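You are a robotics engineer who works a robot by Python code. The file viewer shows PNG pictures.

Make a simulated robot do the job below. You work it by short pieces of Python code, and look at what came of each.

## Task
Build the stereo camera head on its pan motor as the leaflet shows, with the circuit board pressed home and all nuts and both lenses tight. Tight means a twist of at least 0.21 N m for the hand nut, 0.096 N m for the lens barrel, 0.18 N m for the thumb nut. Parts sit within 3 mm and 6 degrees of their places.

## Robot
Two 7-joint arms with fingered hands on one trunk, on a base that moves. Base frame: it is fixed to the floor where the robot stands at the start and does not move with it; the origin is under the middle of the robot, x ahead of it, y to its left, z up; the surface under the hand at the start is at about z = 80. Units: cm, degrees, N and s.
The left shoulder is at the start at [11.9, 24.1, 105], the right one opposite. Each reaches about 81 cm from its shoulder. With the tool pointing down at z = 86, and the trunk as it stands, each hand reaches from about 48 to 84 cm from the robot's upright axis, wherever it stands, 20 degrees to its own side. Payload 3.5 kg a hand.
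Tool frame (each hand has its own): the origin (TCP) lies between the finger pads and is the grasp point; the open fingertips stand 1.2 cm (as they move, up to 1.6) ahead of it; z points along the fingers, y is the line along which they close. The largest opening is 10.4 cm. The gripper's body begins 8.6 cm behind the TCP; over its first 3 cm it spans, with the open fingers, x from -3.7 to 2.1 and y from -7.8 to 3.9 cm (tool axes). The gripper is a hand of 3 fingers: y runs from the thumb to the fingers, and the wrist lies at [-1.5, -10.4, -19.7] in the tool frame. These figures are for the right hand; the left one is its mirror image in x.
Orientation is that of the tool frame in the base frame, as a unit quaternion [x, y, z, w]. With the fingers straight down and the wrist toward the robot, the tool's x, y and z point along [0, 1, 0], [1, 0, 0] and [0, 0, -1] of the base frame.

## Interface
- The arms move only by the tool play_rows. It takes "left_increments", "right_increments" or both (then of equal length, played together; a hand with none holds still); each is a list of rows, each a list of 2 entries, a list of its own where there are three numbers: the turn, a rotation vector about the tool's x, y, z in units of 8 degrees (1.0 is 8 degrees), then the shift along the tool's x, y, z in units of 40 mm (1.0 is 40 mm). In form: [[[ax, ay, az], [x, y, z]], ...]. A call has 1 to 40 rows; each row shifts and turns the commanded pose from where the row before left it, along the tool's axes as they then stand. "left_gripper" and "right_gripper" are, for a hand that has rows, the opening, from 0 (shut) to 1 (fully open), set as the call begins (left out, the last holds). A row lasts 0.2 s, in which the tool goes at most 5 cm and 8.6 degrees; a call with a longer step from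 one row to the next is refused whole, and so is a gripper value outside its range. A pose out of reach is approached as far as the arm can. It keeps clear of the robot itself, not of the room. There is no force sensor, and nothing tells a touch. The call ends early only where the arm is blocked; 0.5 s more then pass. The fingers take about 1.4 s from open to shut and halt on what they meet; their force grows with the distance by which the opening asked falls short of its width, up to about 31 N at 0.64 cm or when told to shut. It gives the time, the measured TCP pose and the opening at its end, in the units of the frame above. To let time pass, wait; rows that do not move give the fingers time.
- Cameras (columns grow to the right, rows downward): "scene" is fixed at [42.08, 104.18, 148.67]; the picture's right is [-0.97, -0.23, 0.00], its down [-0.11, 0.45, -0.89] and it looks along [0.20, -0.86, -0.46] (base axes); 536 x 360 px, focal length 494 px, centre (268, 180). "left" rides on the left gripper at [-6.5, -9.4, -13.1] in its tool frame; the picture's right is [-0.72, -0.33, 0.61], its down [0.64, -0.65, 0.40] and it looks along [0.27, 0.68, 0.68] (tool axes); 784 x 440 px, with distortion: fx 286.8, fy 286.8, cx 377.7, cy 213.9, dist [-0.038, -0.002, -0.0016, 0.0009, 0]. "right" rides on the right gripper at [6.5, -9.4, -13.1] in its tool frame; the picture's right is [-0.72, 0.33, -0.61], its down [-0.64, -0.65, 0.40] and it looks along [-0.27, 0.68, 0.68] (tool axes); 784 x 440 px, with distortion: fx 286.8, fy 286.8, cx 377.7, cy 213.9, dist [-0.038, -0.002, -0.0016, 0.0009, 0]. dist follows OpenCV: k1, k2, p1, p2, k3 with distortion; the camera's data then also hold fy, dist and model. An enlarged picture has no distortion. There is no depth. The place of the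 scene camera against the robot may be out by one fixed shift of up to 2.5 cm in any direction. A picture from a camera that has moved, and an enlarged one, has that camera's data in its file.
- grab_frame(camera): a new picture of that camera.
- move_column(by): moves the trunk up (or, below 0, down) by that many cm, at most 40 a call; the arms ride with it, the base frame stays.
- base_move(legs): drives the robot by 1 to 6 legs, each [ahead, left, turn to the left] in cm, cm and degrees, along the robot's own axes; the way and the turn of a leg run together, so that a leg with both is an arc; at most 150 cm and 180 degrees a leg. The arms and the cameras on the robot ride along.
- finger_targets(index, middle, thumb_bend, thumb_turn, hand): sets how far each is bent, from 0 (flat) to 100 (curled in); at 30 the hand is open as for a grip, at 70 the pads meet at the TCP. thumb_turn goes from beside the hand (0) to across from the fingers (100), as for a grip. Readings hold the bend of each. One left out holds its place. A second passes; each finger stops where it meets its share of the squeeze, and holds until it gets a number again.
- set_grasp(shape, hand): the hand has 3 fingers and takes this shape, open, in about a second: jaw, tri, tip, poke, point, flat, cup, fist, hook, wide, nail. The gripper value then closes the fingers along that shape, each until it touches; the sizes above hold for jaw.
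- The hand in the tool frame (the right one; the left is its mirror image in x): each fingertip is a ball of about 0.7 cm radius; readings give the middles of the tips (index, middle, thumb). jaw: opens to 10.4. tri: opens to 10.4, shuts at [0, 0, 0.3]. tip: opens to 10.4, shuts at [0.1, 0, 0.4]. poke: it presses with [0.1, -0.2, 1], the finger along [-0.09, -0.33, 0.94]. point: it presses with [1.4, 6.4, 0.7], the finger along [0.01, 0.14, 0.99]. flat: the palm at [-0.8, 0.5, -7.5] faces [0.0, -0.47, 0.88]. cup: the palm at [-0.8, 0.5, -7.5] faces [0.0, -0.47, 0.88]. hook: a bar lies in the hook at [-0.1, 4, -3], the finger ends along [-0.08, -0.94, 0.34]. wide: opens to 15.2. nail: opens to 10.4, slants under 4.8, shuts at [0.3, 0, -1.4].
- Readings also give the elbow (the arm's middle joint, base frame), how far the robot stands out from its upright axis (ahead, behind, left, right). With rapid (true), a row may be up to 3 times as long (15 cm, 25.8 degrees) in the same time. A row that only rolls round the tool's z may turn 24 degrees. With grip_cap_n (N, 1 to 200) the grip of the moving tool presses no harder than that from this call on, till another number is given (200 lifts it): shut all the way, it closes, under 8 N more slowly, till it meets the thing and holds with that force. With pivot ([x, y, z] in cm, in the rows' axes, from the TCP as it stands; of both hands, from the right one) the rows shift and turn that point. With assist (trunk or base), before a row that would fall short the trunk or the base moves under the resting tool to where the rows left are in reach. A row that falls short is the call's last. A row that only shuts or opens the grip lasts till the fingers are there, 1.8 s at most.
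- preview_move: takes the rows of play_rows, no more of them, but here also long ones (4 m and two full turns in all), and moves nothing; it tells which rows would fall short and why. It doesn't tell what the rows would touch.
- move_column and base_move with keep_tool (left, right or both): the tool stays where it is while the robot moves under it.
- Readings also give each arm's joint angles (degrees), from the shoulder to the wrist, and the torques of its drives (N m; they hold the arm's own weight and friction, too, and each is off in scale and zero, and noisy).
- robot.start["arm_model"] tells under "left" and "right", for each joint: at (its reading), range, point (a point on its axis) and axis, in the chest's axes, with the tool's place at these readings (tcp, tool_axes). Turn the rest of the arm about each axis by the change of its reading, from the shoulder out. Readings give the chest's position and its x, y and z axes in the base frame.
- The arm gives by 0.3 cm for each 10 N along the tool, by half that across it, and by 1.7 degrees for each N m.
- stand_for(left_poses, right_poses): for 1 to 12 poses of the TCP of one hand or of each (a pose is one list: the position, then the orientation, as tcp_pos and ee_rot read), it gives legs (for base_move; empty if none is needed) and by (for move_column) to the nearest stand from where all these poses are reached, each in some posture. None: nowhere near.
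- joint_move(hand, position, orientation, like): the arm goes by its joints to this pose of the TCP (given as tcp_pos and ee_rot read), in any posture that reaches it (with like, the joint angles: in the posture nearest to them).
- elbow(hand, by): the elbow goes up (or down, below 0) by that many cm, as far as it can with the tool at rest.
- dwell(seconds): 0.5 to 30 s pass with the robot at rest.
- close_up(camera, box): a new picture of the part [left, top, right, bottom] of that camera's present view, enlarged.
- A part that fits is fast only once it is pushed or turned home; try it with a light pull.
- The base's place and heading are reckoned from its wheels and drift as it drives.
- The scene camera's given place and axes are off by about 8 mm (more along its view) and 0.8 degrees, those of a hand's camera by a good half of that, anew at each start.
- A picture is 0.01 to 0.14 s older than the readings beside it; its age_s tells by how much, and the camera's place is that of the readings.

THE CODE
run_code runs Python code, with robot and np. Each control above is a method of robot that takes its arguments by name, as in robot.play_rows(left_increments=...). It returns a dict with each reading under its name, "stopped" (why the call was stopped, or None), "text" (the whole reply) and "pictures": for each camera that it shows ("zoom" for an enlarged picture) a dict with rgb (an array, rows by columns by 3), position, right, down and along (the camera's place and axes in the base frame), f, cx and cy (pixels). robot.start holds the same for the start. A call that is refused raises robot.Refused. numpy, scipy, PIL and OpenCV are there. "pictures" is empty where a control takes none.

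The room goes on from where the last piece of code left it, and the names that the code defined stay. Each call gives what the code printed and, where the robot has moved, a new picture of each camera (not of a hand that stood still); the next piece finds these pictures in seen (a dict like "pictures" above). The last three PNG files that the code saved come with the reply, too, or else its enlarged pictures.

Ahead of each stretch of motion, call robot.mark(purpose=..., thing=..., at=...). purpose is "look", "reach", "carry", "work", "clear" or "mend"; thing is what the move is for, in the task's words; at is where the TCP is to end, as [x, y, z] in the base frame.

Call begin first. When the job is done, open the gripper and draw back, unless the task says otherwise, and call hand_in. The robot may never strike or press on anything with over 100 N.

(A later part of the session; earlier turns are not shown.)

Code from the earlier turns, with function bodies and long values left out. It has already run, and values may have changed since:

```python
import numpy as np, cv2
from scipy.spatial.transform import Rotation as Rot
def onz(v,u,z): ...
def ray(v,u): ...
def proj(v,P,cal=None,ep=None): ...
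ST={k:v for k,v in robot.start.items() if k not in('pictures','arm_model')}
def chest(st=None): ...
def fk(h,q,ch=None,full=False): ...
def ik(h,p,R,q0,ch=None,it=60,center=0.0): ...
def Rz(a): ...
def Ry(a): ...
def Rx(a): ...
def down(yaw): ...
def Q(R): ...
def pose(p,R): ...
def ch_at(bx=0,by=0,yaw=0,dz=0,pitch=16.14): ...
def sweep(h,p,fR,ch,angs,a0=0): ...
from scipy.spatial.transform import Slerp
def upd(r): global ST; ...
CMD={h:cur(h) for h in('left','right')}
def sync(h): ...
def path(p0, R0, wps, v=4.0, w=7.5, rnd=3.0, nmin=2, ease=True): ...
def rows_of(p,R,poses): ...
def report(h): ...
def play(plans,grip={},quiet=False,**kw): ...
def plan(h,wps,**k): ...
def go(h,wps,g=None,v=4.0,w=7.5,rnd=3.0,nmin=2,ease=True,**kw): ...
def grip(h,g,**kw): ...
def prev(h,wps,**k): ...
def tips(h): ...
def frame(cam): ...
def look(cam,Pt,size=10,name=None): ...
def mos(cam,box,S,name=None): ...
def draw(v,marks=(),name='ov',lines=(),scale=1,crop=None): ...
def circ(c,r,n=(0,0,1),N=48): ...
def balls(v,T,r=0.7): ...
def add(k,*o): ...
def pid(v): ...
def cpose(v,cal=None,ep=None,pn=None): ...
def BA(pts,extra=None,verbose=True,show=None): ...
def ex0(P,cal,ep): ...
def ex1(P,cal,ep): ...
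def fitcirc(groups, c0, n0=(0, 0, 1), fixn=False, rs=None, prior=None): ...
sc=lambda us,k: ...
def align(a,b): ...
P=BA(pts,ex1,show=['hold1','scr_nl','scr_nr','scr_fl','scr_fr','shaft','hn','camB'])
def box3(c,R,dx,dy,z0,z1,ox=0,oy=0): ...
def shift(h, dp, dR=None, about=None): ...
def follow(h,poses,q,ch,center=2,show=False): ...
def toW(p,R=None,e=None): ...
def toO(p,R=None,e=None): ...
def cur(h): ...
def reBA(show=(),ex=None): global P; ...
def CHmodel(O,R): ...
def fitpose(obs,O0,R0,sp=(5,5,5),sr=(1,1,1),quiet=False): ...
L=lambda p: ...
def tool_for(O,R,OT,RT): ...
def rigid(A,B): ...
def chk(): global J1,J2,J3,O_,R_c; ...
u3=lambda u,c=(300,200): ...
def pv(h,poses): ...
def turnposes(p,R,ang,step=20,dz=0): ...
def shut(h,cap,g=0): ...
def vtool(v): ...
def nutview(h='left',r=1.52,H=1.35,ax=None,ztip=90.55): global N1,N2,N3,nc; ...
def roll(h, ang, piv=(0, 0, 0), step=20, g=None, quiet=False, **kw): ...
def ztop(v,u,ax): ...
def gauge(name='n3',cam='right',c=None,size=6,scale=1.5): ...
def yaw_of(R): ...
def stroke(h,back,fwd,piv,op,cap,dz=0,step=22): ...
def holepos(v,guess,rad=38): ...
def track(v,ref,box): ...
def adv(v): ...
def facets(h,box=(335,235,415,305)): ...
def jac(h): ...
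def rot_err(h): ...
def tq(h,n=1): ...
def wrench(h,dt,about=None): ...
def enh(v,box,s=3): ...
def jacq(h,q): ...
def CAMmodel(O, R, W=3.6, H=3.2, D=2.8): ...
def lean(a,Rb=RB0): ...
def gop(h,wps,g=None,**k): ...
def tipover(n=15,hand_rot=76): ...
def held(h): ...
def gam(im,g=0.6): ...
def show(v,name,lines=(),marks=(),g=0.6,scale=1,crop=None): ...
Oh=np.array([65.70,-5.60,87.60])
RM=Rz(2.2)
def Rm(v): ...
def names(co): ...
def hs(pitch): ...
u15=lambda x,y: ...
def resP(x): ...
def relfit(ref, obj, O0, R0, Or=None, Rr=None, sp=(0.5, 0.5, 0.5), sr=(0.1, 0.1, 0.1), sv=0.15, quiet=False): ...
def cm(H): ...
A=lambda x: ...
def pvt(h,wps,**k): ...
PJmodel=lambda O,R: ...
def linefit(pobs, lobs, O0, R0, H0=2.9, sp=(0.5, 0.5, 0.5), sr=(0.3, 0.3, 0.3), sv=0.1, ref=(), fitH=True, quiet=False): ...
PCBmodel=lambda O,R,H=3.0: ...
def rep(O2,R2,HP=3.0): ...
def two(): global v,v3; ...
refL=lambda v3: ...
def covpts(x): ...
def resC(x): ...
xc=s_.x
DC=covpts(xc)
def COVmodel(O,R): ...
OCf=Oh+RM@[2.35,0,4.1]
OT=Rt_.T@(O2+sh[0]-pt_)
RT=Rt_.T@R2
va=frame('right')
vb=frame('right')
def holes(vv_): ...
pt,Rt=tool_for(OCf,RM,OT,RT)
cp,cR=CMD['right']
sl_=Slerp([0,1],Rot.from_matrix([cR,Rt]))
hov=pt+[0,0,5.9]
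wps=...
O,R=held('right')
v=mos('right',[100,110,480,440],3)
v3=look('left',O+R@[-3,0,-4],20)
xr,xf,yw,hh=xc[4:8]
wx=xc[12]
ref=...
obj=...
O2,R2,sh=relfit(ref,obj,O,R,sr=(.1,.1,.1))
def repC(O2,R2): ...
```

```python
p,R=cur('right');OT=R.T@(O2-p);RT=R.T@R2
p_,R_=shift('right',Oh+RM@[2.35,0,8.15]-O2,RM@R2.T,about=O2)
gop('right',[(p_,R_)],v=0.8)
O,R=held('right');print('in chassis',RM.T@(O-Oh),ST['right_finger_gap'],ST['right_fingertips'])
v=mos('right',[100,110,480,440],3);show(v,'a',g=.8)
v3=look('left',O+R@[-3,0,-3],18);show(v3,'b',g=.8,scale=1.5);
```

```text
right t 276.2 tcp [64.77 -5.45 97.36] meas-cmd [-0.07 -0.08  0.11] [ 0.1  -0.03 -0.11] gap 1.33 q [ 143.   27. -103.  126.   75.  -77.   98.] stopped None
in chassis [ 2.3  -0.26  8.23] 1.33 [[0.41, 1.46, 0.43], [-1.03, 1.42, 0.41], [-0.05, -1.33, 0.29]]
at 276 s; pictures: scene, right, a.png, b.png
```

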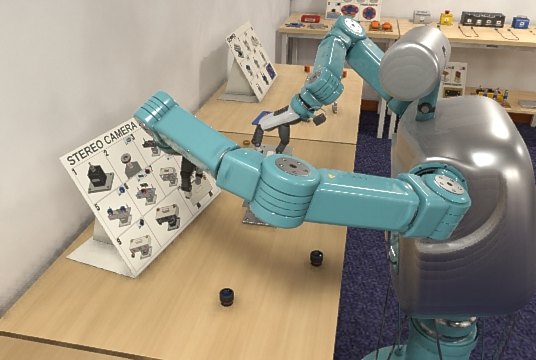

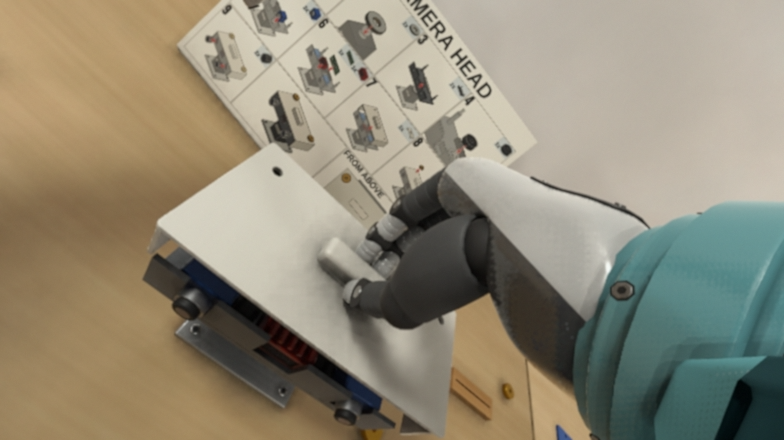

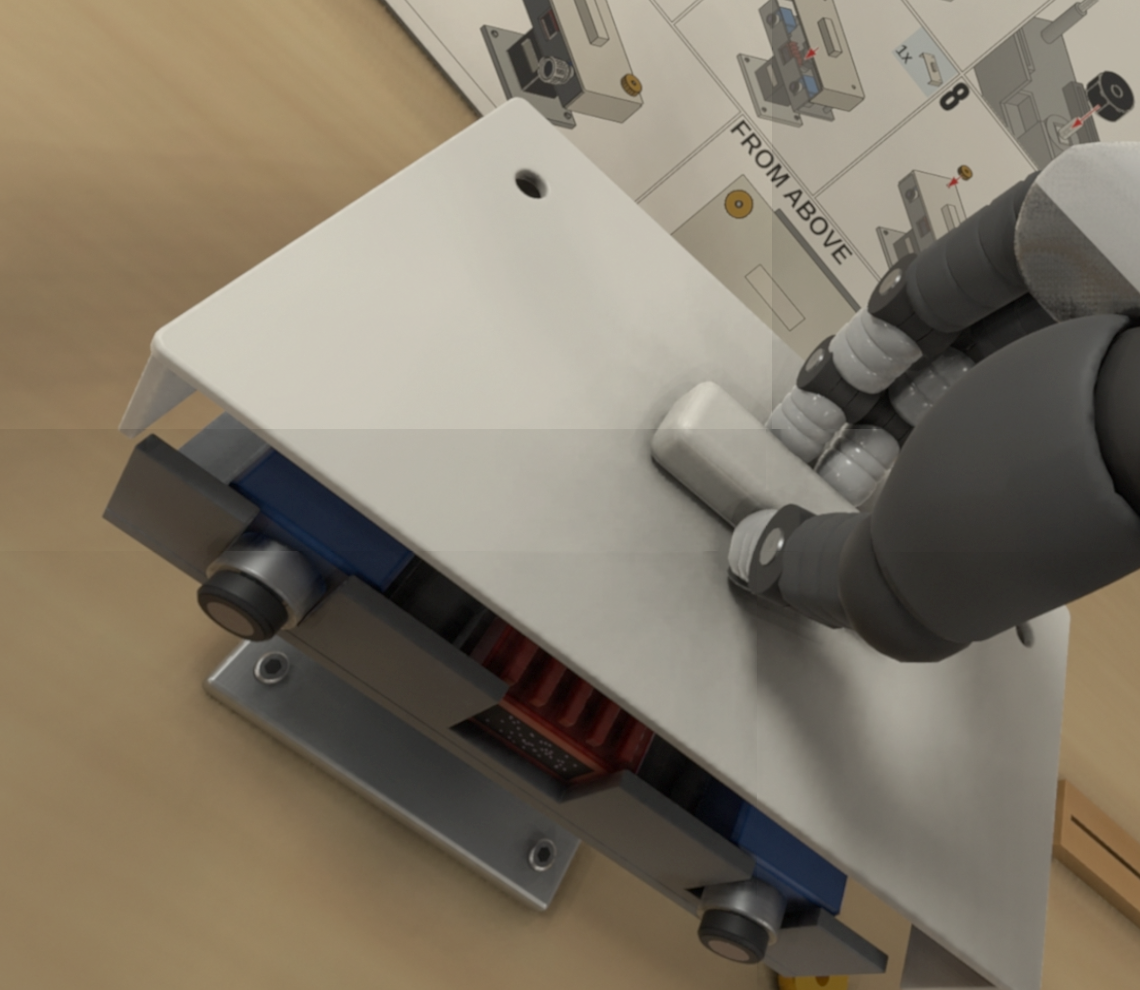

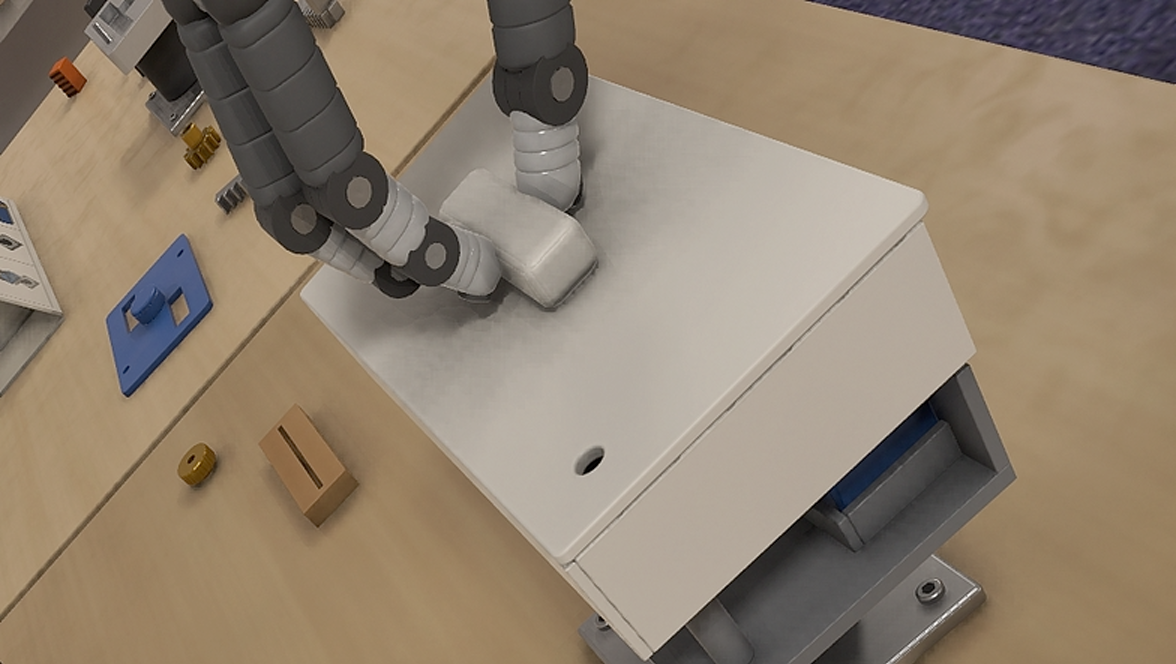

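```python
ref=[(v,(138,446),(-5.12,9.92,3.85)),(v,(150,433),(-4.8,9.92,3.85)),(v,(248,522),(-5.12,7.62,3.85)),(v,(340,589),(-5.12,5.47,3.85)),(v,(352,575),(-4.8,5.47,3.85)),(v,(500,703),(-5.12,1.64,3.85)),(v,(615,783),(-5.12,-1.64,3.85)),(v,(626,770),(-4.8,-1.64,3.85)),(v,(754,865),(-4.8,-5.47,3.85)),(v,(820,909),(-4.8,-7.62,3.85)),(v,(884,972),(-5.12,-9.92,3.85)),(v,(888,956),(-4.8,-9.92,3.85)),(v,(103,516),(-5.14,9.92,0.1)),
 (v3,u15(969,364),(-5.12,9.92,3.85)),(v3,u15(1016,476),(-5.14,9.92,0.1)),(v3,u15(996,470),(-4.8,9.92,.48))]
objR=lambda v:[(v,(531,184),DC['hA']),(v,(516,93),DC['rA']),(v,(151,338),DC['fA']),(v,(125,435),DC['wA']),(v,(1072,607),DC['rB']),(v,(1024,632),DC['hB']),(v,(901,988),DC['wB'])]
obj=objR(v)+[(v3,u15(590,461),DC['hA']),(v3,u15(560,562),DC['rA']),(v3,u15(928,191),DC['fA']),(v3,u15(298,294),DC['rB']),(v3,u15(975,351),(wx,yw-.03,-hh)),(v3,u15(652,659),(xr-.03,yw-.03,-hh))]
O2,R2,sh=relfit(ref,obj,O,R,sr=(.05,.05,.05));repC(O2,R2)
```

```text
res [0.02 0.05 0.02 0.03 0.04 0.08 0.1  0.02 0.07 0.02 0.02 0.05 0.03 0.04 0.08 0.1  0.03 0.06 0.06 0.05 0.05 0.08 0.1  0.02 0.04 0.06 0.04 0.06 0.1 ] shifts [[-0.23  0.2   0.04]
 [-0.26  0.01  0.01]] sd [0.02 0.02 0.03] [0.11 0.2  0.08]
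origin [ 2.34 -0.12  8.13] holes [2.36 8.43 8.13] [ 2.32 -8.67  8.13] rot [ 0.01  0.21 -0.13]
at 276 s; pictures: none, as the robot has not moved
```

```python
p,R=cur('right');OT=R.T@(O2-p);RT=R.T@R2
p_,R_=shift('right',Oh+RM@[2.35,0.0,5.85]-O2,RM@R2.T,about=O2)
t0=tq('right')
gop('right',[(p_+[0,0,2.1],R_),(p_,R_)],v=0.55,rnd=0.1)
O,R=held('right');print('in chassis',RM.T@(O-Oh),ST['right_finger_gap'],ST['right_fingertips']);wrench('right',tq('right')-t0)
v=mos('right',[100,110,480,440],3);show(v,'a',g=.8)
v3=look('left',O+R@[-3,0,-2],18);show(v3,'b',g=.8,scale=1.5);
```

```text
right t 277.9 tcp [64.74 -5.21 95.09] meas-cmd [-0.1   0.05  0.12] [ 0.11  0.02 -0.24] gap 1.32 q [ 142.   25. -106.  128.   72.  -76.  101.] stopped None
in chassis [2.32 0.12 5.87] 1.32 [[0.82, 1.36, 0.32], [-1.03, 1.42, 0.41], [-0.08, -1.43, 0.32]]
F [ 0.73 -0.89 -0.58] M [ 0.07 -0.03  0.1 ] twist about tool z -0.10 +- 0.09 res [-0.11  0.31  0.02  0.17 -0.05  0.02  0.  ]
at 278 s; pictures: scene, right, a.png, b.png
```

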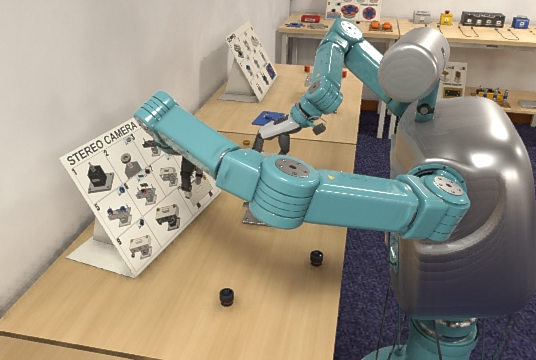

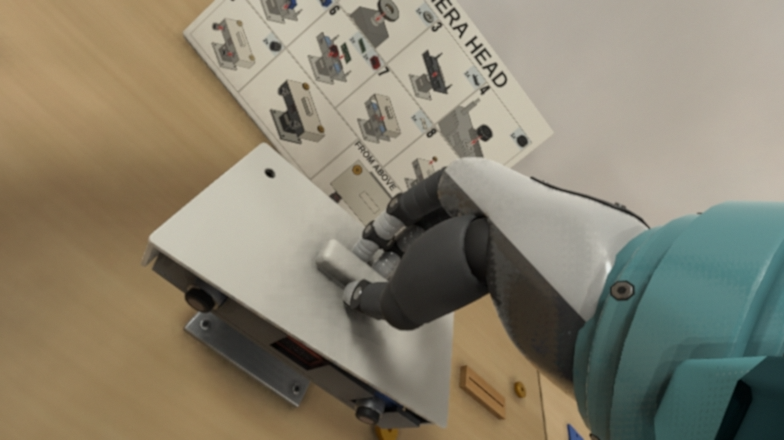

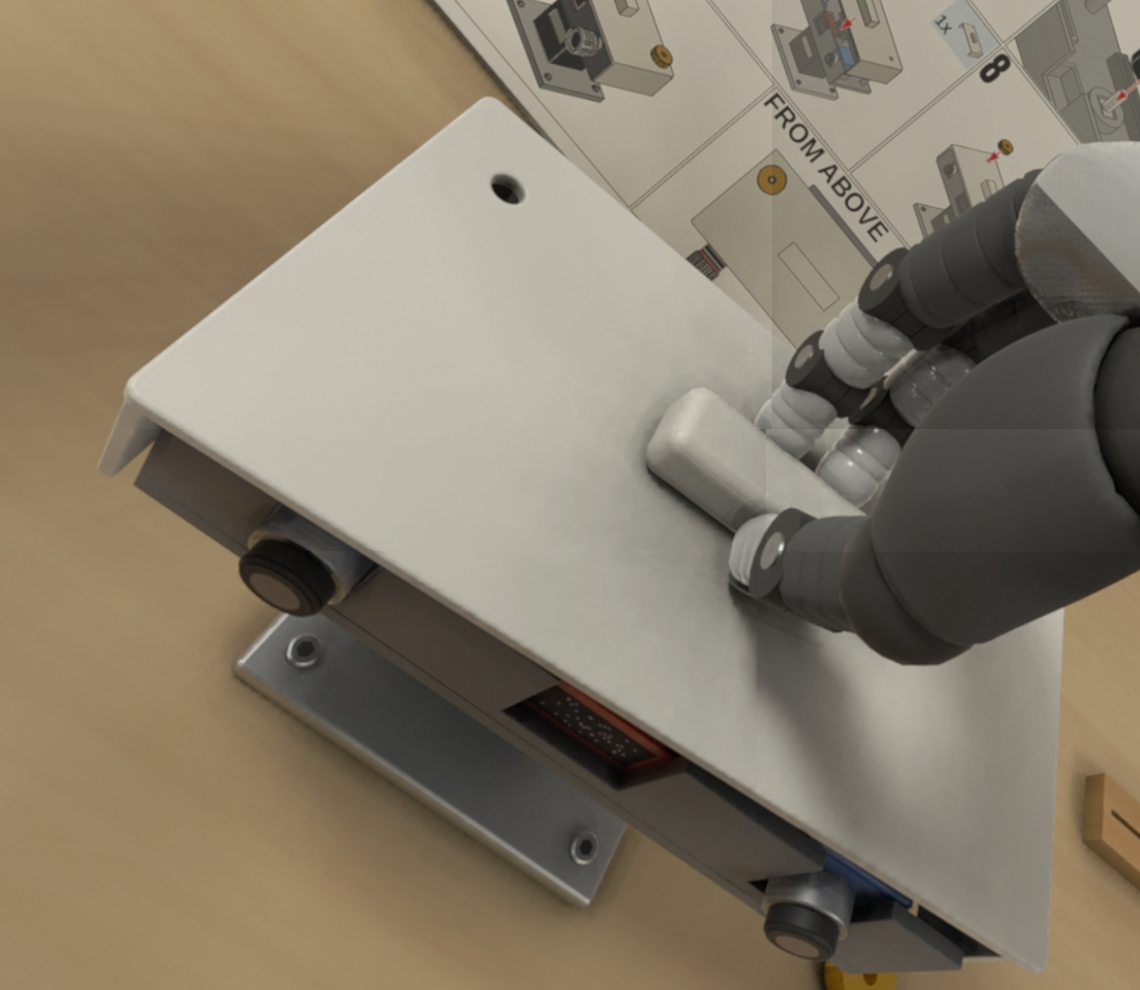

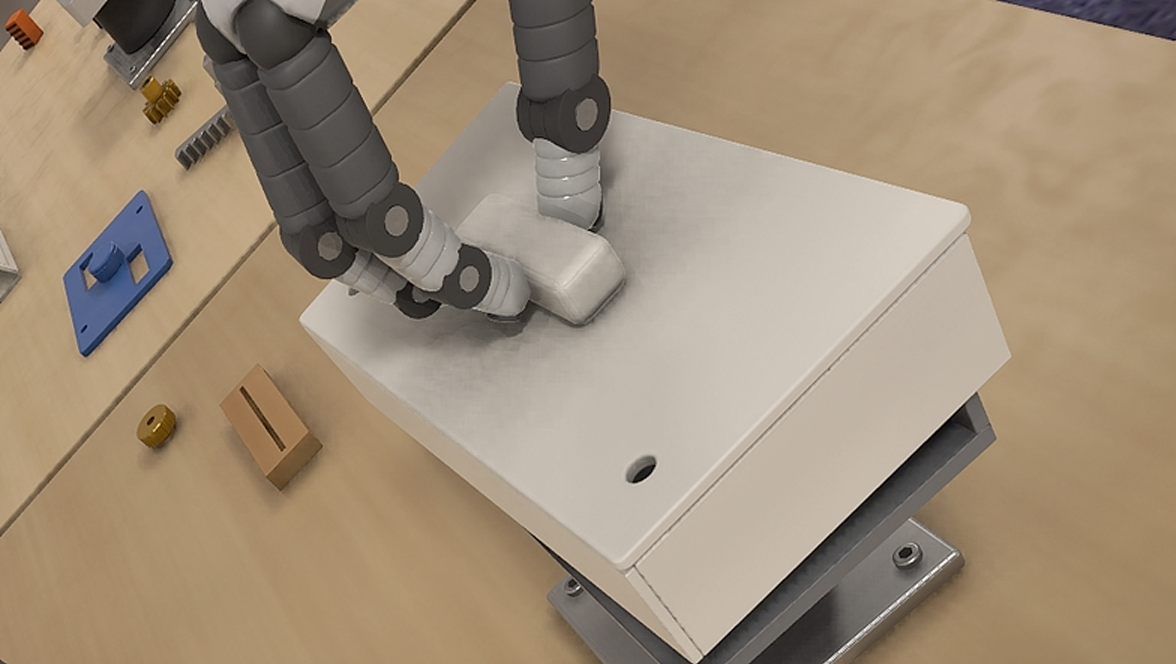

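```python
sN=RM.T@(P['scr_nl']-Oh);sR=RM.T@(P['scr_nr']-Oh)
ref=[(v,(134,483),(-5.14,9.92,0.1)),(v,(961,968),(-5.12,-9.92,3.85)),(v,(503,710),(-5.12,1.64,1.2)),(v,(617,789),(-5.12,-1.64,1.2)),(v,(303,650),sN),(v,(583,848),sR),
 (v3,u15(996,436),(-5.14,9.92,0.1)),(v3,u15(976,432),(-4.8,9.92,.48)),(v3,u15(907,555),sN)]
obj=[(v,(507,189),DC['hA']),(v,(487,93),DC['rA']),(v,(124,383),DC['fA']),(v,(104,474),DC['wA']),(v,(1043,973),DC['fB']),(v,(962,958),DC['wB']),
 (v3,u15(641,469),DC['hA']),(v3,u15(622,571),DC['rA']),(v3,u15(974,207),DC['fA']),(v3,u15(298,319),DC['rB']),(v3,u15(511,81),DC['fB']),(v3,u15(1012,355),(wx,yw-.03,-hh))]
O2,R2,sh=relfit(ref,obj,O,R,sr=(.1,.1,.1));repC(O2,R2)
print('wall bottoms',[RM.T@(O2+R2@A(m)-Oh) for m in (DC['wA'],DC['wB'],(xr,yw,-hh),(xr,-yw,-hh))])
print('tips in cover frame',(tips('right')-O2-sh[0])@R2)
v5=look('right',O2+R2@[0,8.55,0],2);show(v5,'a',g=.5)
v6=look('right',Oh+RM@[-5,-9.5,3.5],5);show(v6,'b',g=.6);
```

```text
res [0.06 0.08 0.06 0.1  0.05 0.02 0.05 0.12 0.1  0.09 0.08 0.06 0.06 0.48 0.74 0.13 0.1  0.1  0.05 0.23 0.06] shifts [[-0.14  0.07  0.03]
 [-0.37 -0.28 -0.32]] sd [0.02 0.03 0.04] [0.1  0.2  0.07]
origin [2.23 0.36 6.11] holes [1.64 8.88 5.98] [ 2.83 -8.17  6.23] rot [-0.8  -0.58  4.  ]
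wall bottoms [array([-6.05,  9.99,  1.94]), array([ -4.63, -10.45,   2.24]), array([ 3.53, 10.76,  2.03]), array([ 4.98, -9.88,  2.33])]
tips in cover frame [[-1.62  0.99  1.22]
 [-1.59 -0.86  1.13]
 [-4.41  0.15  0.92]]
at 278 s; pictures: a.png, b.png
```

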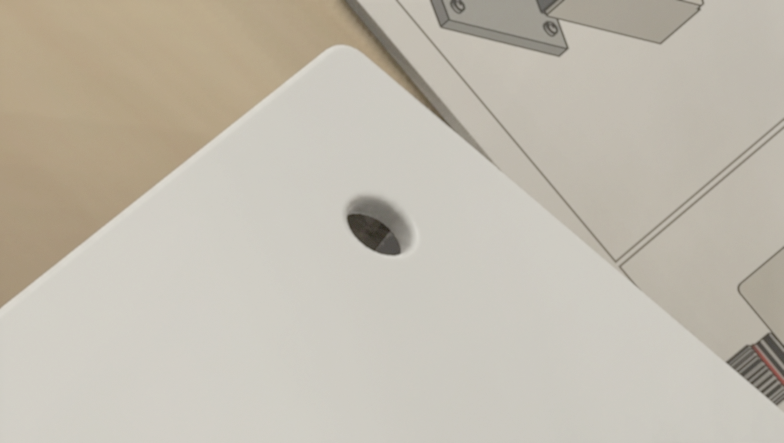

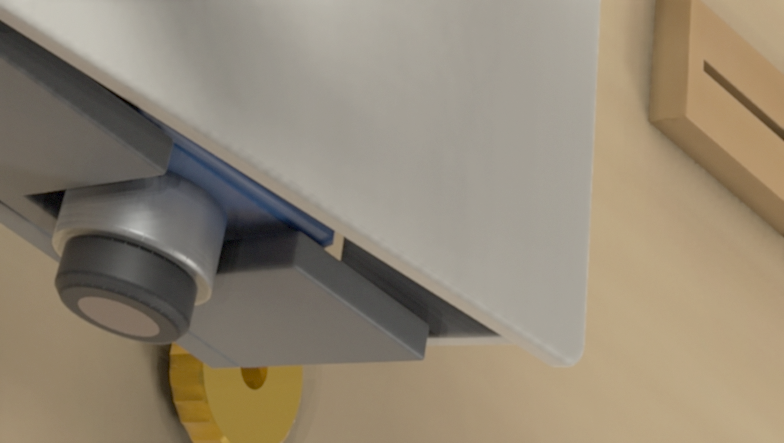

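```python
obj=[o_ for o_ in obj if o_[1]!=(962,958)]
O2,R2,sh=relfit(ref,obj,O,R,sr=(.1,.1,.1));repC(O2,R2)
p,R=cur('right');OT=R.T@(O2-p);RT=R.T@R2
p_,R_=shift('right',Oh+RM@[2.35,0.0,5.9]-O2,RM@R2.T,about=O2);print(p_-CMD['right'][0])
gop('right',[(p_,R_)],v=0.3,w=1.5)
O,R=held('right');print('in chassis',RM.T@(O-Oh),ST['right_finger_gap'],ST['right_fingertips']);wrench('right',tq('right')-t0)
v=mos('right',[100,110,480,440],3);show(v,'a',g=.8)
v3=look('left',O+R@[-3,0,-2],18);show(v3,'b',g=.8,scale=1.5)
v5=look('right',O+R@[0,8.55,0],2);show(v5,'c',g=.5);
```

```text
res [0.08 0.05 0.07 0.07 0.03 0.03 0.07 0.07 0.08 0.03 0.04 0.07 0.06 0.02 0.05 0.09 0.02 0.05 0.07 0.04] shifts [[-0.09  0.04 -0.13]
 [-0.26  0.    0.04]] sd [0.02 0.03 0.04] [0.11 0.2  0.08]
origin [2.19 0.4  5.94] holes [1.64 8.94 5.97] [ 2.74 -8.13  5.92] rot [ 0.22 -0.75  3.68]
[ 0.2  -0.19 -0.  ]
right t 279.1 tcp [64.85 -5.51 95.01] meas-cmd [-0.18 -0.06  0.05] [-0.04 -0.18 -0.08] gap 1.32 q [ 142.   24. -106.  126.   73.  -79.  103.] stopped None
in chassis [ 2.27 -0.1   5.84] 1.32 [[0.82, 1.36, 0.32], [-1.03, 1.42, 0.41], [-0.03, -1.41, 0.23]]
F [-0.38 -0.44  0.51] M [ 0.01  0.03 -0.03] twist about tool z 0.03 +- 0.09 res [ 0.03  0.04 -0.01 -0.05  0.02  0.01 -0.  ]
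at 279 s; pictures: scene, right, a.png, b.png, c.png
```

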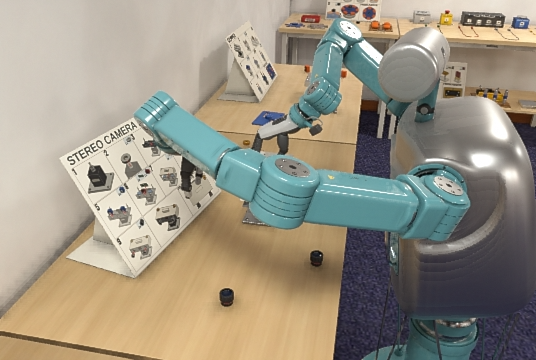

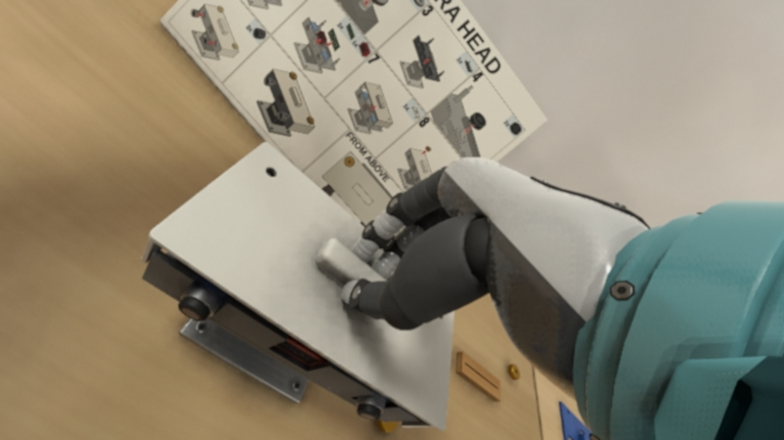

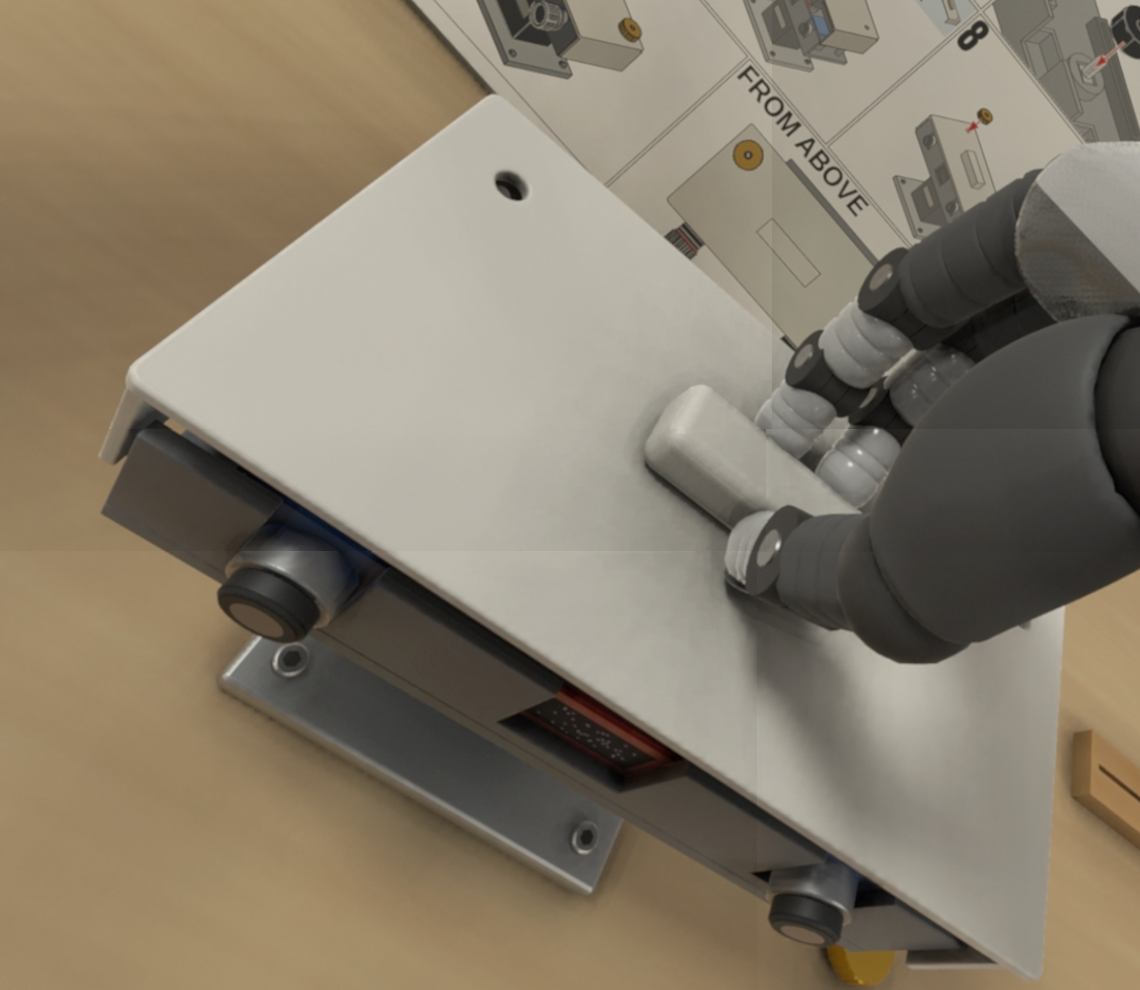

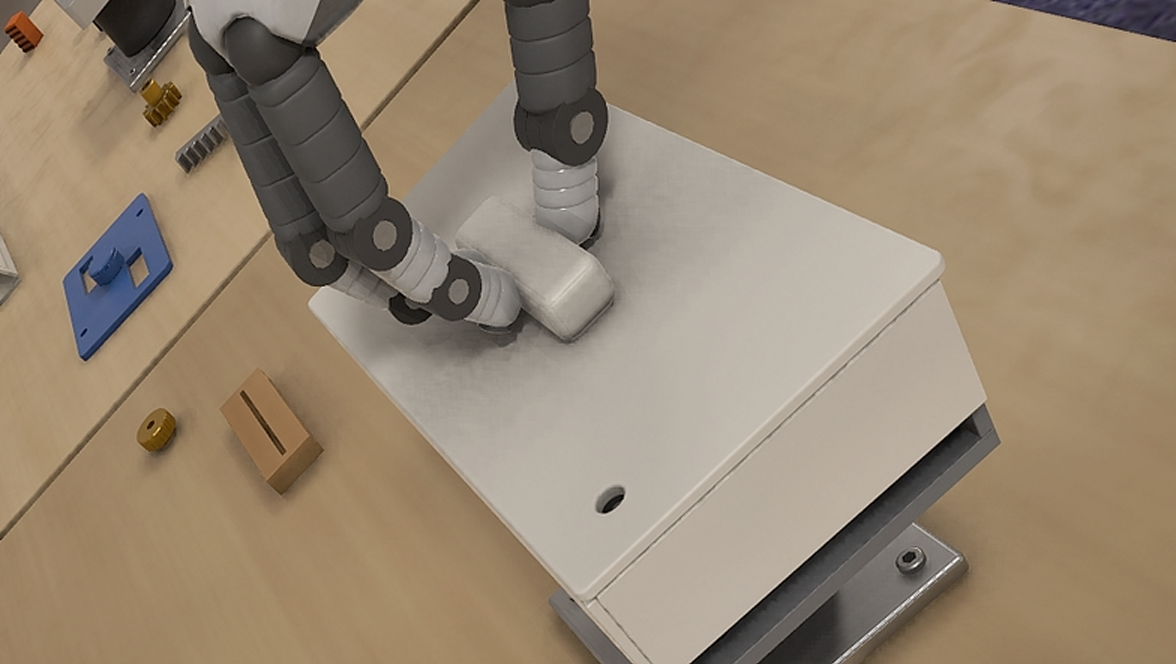

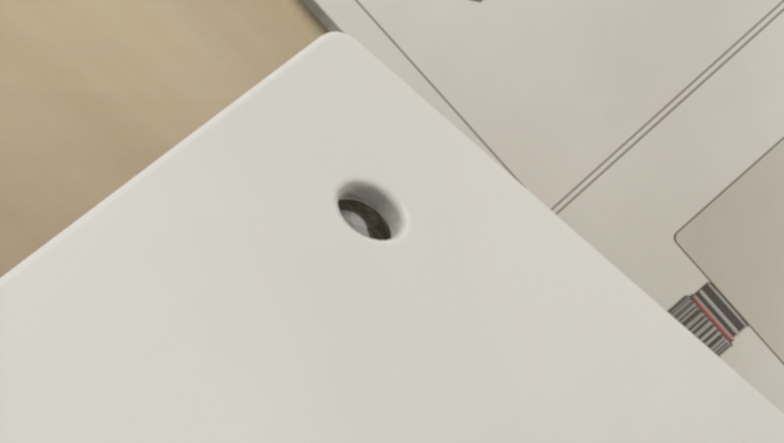

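```python
ref=[(v,(101,510),(-5.14,9.92,0.1)),(v,(140,432),(-5.12,9.92,3.85)),(v,(498,722),(-5.12,1.64,1.2)),(v,(622,792),(-5.12,-1.64,1.2)),(v,(290,659),sN),(v,(586,837),sR),
 (v3,u15(1000,441),(-5.14,9.92,0.1)),(v3,u15(980,437),(-4.8,9.92,.48)),(v3,u15(911,560),sN)]
obj=[(v,(513,186),DC['hA']),(v,(494,91),DC['rA']),(v,(125,372),DC['fA']),(v,(106,461),DC['wA']),(v,(1040,981),DC['fB']),(v,(907,967),DC['wB']),
 (v3,u15(610,499),DC['hA']),(v3,u15(582,602),DC['rA']),(v3,u15(947,255),DC['fA']),(v3,u15(306,302),DC['rB']),(v3,u15(987,400),(wx,yw-.03,-hh))]
O2,R2,sh=relfit(ref,obj,O,R,sr=(.1,.1,.1));repC(O2,R2)
pA=Oh+RM@[2.35,8.55,5.39]
w=dict(v5);w['rgb']=gam(v5['rgb'],.5);draw(w,name='c',scale=3,crop=(900,450,1400,850),lines=[circ(O2+sh[0]+R2@[0,8.55,0],.33),circ(pA+sh[0],.17),circ(pA+sh[0]-[0,0,.1],.25)]);
```

```text
res [0.08 0.07 0.07 0.03 0.03 0.05 0.08 0.05 0.07 0.01 0.03 0.05 0.04 0.03 0.04 0.04 0.09 0.05 0.05 0.03] shifts [[-0.26  0.17 -0.12]
 [-0.23  0.07  0.08]] sd [0.02 0.03 0.04] [0.11 0.21 0.09]
origin [ 2.38 -0.01  5.86] holes [2.51 8.54 5.81] [ 2.25 -8.56  5.91] rot [-0.36 -0.41 -0.87]
at 279 s; pictures: c.png
```

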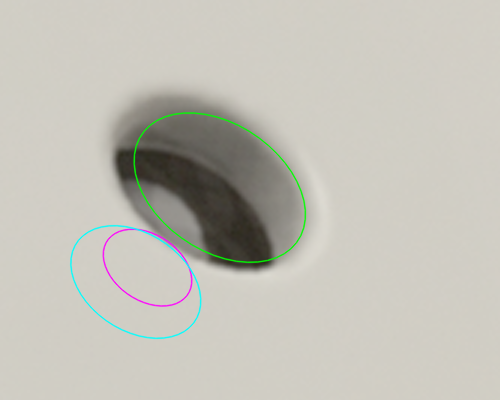

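```python
p,R=cur('right');OT=R.T@(O2-p);RT=R.T@R2
p_,R_=shift('right',RM@[-0.02,0.01,-0.1],RM@Rz(0.6)@Rx(0.3)@Ry(0.3)@RM.T,about=O2)
t0=tq('right')
gop('right',[(p_,R_),(p_+[0,0,-0.9],R_)],v=0.3,w=1,rnd=0.05)
O,R=held('right');print('in chassis',RM.T@(O-Oh),ST['right_finger_gap'],ST['right_fingertips']);w_=wrench('right',tq('right')-t0)
if w_[2]>-3:
    gop('right',[(p_+[0,0,-1.9],R_)],v=0.35)
    O,R=held('right');print('in chassis',RM.T@(O-Oh),ST['right_finger_gap'],ST['right_fingertips']);wrench('right',tq('right')-t0)
v=mos('right',[100,110,480,440],3);show(v,'a',g=.8)
v3=look('left',O+R@[-3,0,-2],18);show(v3,'b',g=.8,scale=1.5);
```

```text
right t 280.6 tcp [64.96 -5.41 94.05] meas-cmd [-0.06  0.08  0.07] [ 0.12 -0.32 -0.01] gap 1.32 q [ 141.   24. -106.  127.   71.  -78.  103.] stopped None
in chassis [2.49 0.14 4.89] 1.32 [[0.64, 1.3, 0.25], [-1.03, 1.42, 0.41], [0.07, -1.4, 0.31]]
F [ 0.16 -0.68 -0.61] M [ 0.02 -0.05  0.05] twist about tool z -0.05 +- 0.09 res [-0.1   0.09  0.04  0.13 -0.05 -0.01  0.  ]
right t 281.6 tcp [64.86 -5.46 93.34] meas-cmd [-0.16  0.03  0.36] [ 0.19 -0.24  0.15] gap 1.34 q [ 140.   24. -107.  128.   70.  -78.  104.] stopped None
in chassis [2.39 0.1  4.18] 1.34 [[0.57, 1.34, 0.35], [-1.19, 1.42, 0.35], [-0.05, -1.42, 0.37]]
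F [ 0.08 -2.1  -3.48] M [0.   0.06 0.07] twist about tool z -0.07 +- 0.09 res [ 0.05  0.07 -0.01 -0.11  0.05  0.03 -0.  ]
at 282 s; pictures: scene, right, a.png, b.png
```

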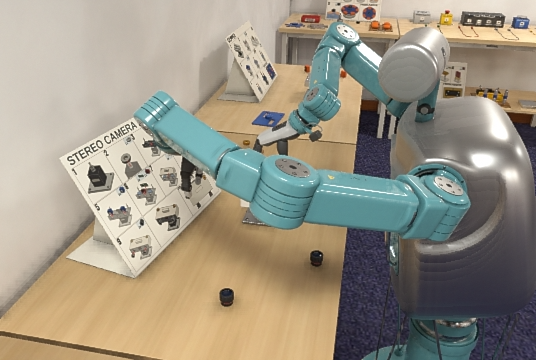

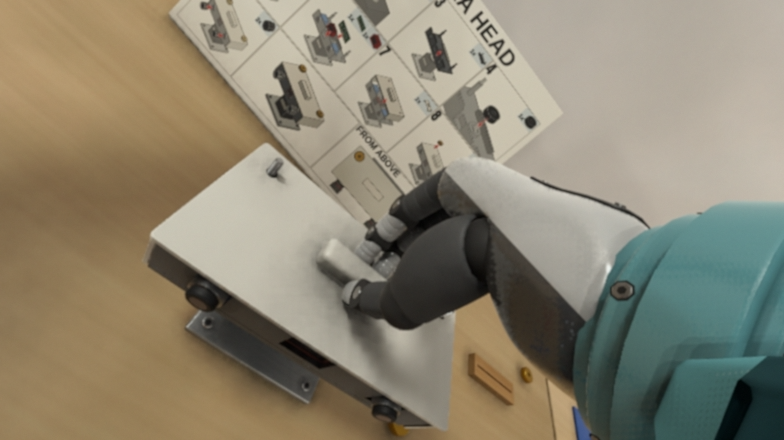

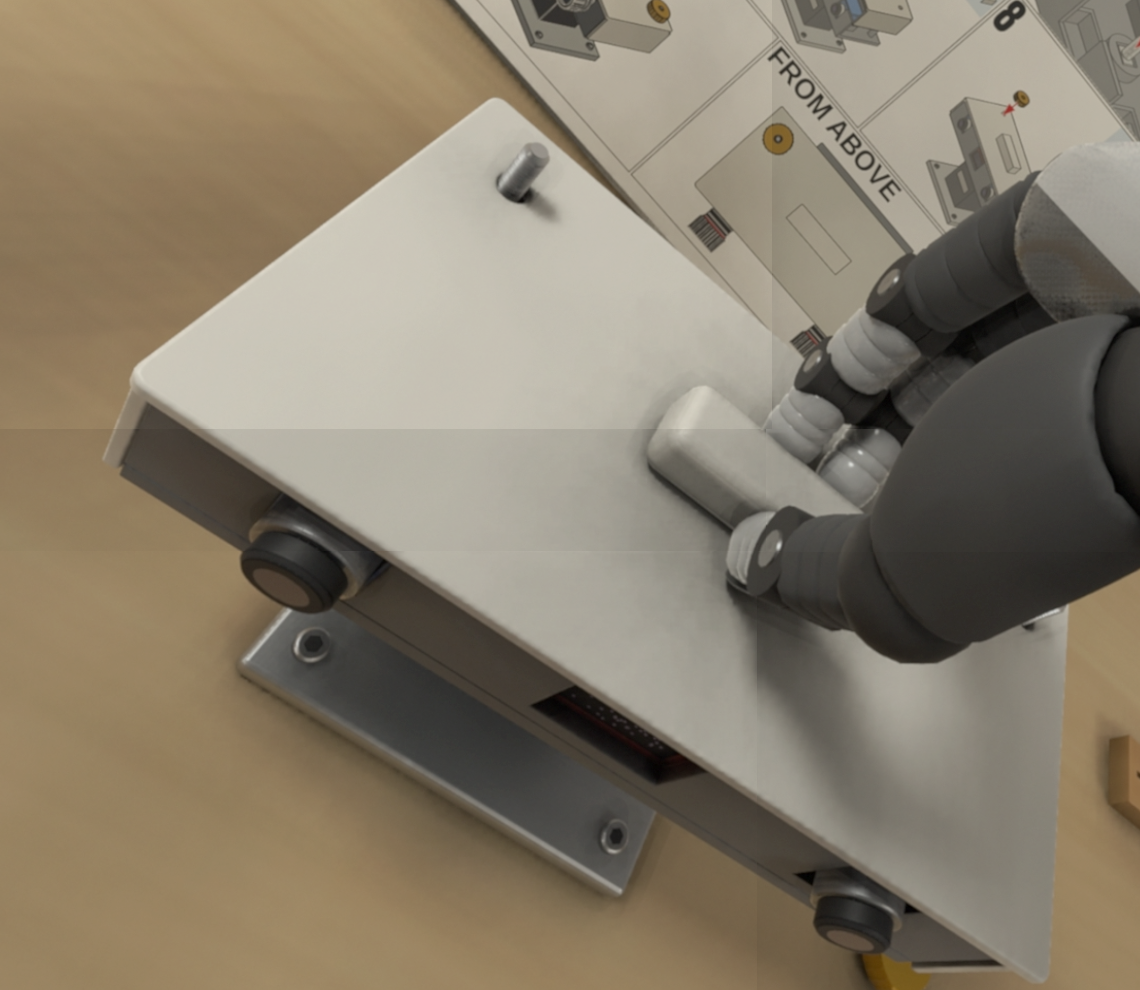

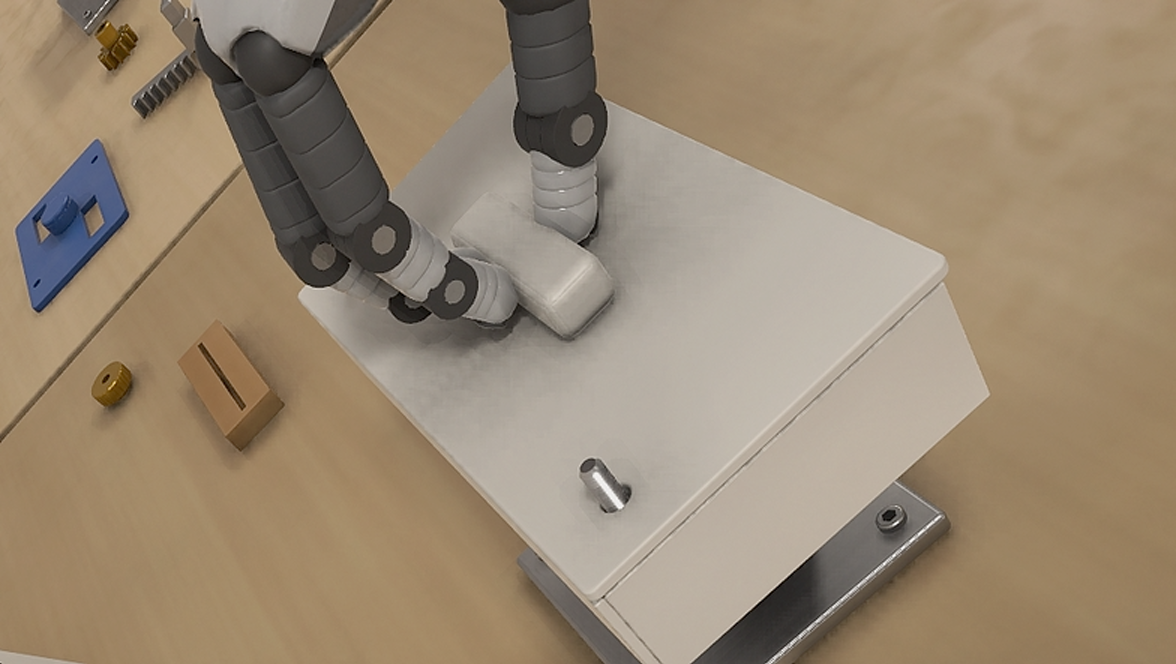

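```python
cp,cR=CMD['right']
robot.mark(purpose='clear',thing='cover',at=(cp+[0,0,4]).tolist())
play({'right':[(cp+[0,0,0.2],cR)]},quiet=True)
grip('right',2.6,quiet=True)
T1=A([63.93,-21.72,80])
robot.mark(purpose='reach',thing='thumb nut',at=(T1+[0,0,1.2]).tolist())
gop('right',[(cp+[0,0,3.5],cR),(A([64.2,-19,97]),down(50)),(T1+[0,-1.0,10],down(70))],v=3.8,w=7.8)
r=upd(robot.set_grasp(shape='tip',hand='right'))
gop('right',[(T1+[0,0,4.2],down(75))],g=4.2,v=2.5)
grip('right',4.2,quiet=True)
print(ST['right_fingertips'])
v=look('right',T1+[0,0,1],6);show(v,'a',g=.8,scale=1.5,lines=[circ(T1+[0,0,1.15],1.25),circ(T1,1.25)])
v3=look('left',Oh+[0,0,4],22);show(v3,'b',g=.8,scale=1.5,lines=COVmodel(OCf,RM));
```

```text
right t 286.4 tcp [ 63.59 -22.57  90.1 ] meas-cmd [-0.34  0.15  0.1 ] [-0.02 -0.11 -0.09] gap 2.63 q [ 124.   69. -102.  117.  114.  -58.  -28.] stopped None
right t 288.8 tcp [ 63.66 -21.57  84.12] meas-cmd [-0.27  0.15 -0.08] [-0.11  0.02 -0.22] gap 4.65 q [ 116.   66. -105.  115.  111.  -51.  -35.] stopped None
[[0.08, 2.75, 0.36], [-0.84, -0.37, -4.73], [0.04, -2.87, 0.31]]
at 290 s; pictures: scene, right, a.png, b.png
```

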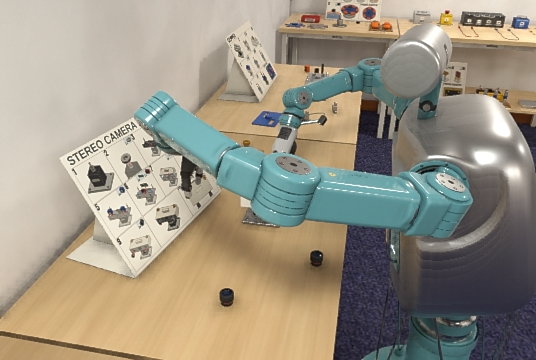

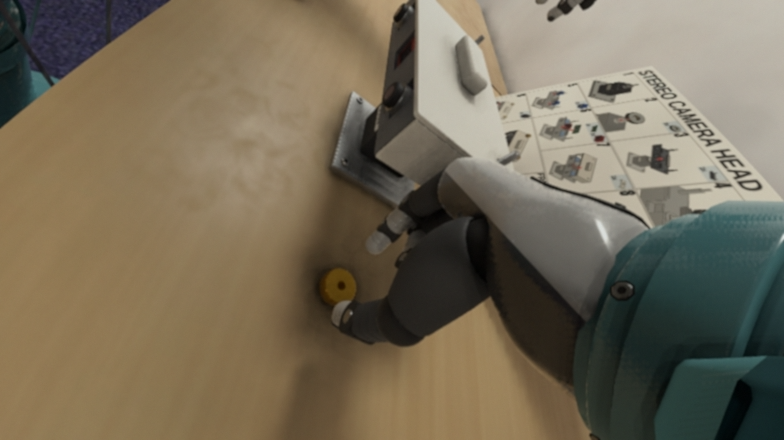

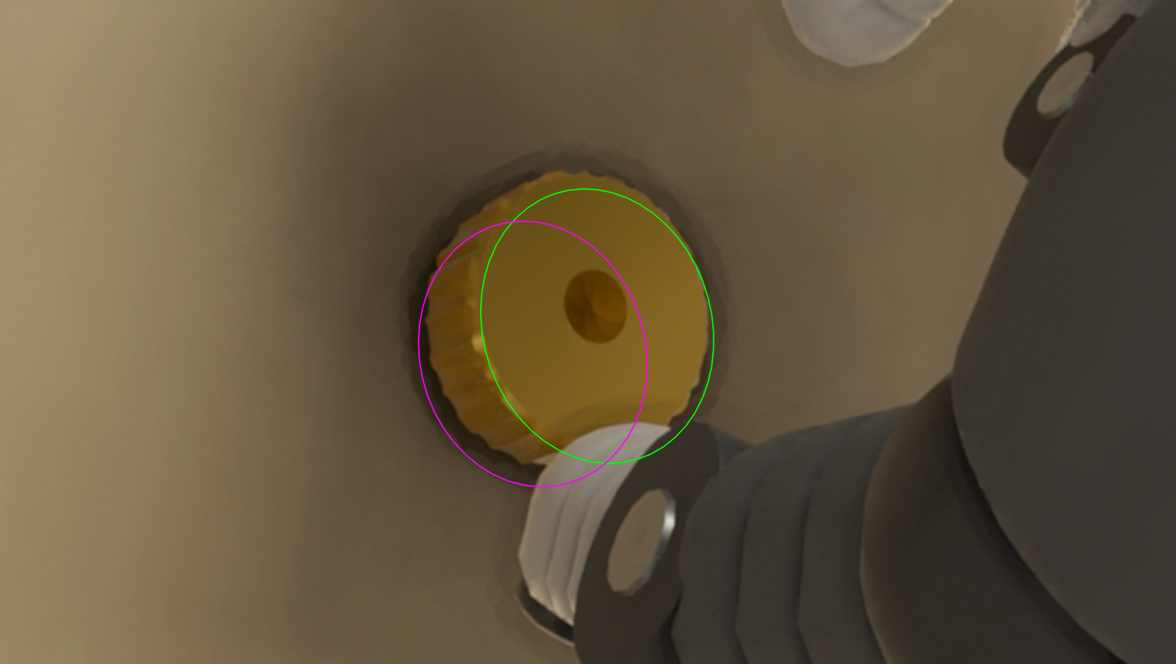

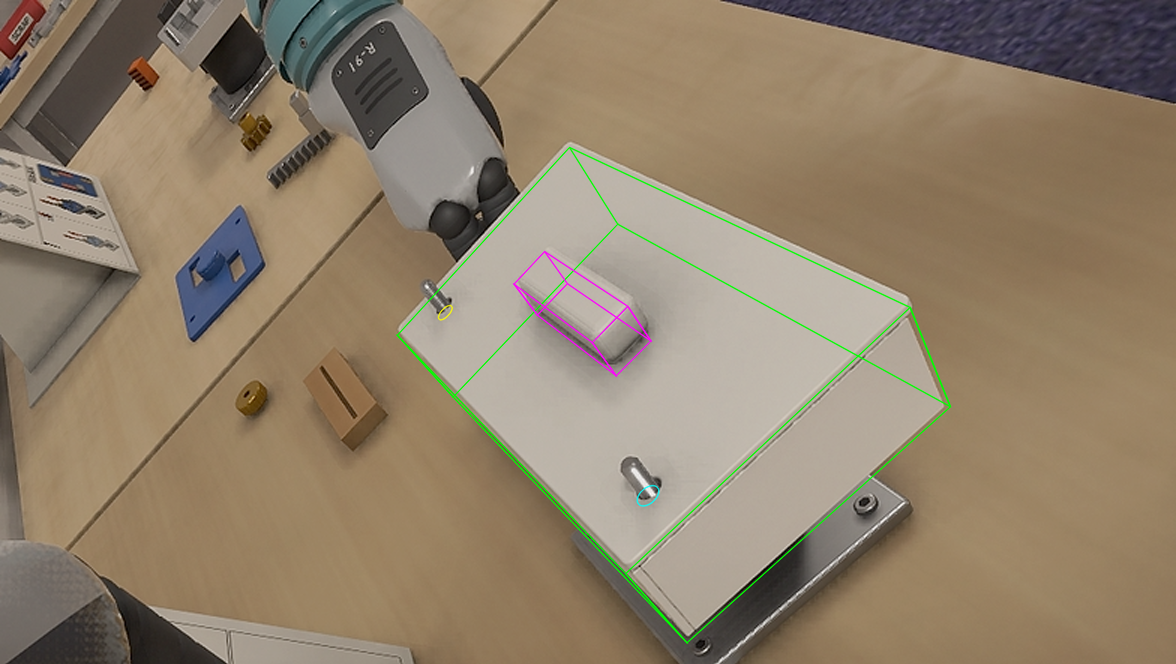

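```python
q=onz(v,u15(596,306),81.18);pt_,Rt_=vtool(v);print(q,pt_,cur('right')[0])
rel=q-pt_
p,R=cur('right');cp,cR=CMD['right']
tgt=cp+[rel[0],rel[1],0]-cR@[0.05,-0.1,0];tgt[2]=81.2
gop('right',[(tgt+[0,0,1.2],cR),(tgt,cR)],v=1.2,rnd=.5)
print(tips('right'))
v=look('right',q,6);show(v,'a',g=.8,scale=1.5,lines=[circ(q,1.25),circ(q-[0,0,1.18],1.25)]+balls(v,tips('right')));
```

```text
[ 63.83 -21.61  81.18] [ 63.72 -21.61  84.22] [ 63.66 -21.57  84.15]
right t 290.8 tcp [ 63.97 -21.5   81.17] meas-cmd [-0.14  0.13 -0.03] [ 0.    0.   -0.22] gap 4.07 q [ 112.   66. -106.  114.  109.  -47.  -36.] stopped None
[[ 64.62 -18.82  80.81]
 [ 64.68 -22.07  85.9 ]
 [ 63.18 -24.25  80.86]]
at 291 s; pictures: scene, right, a.png
```

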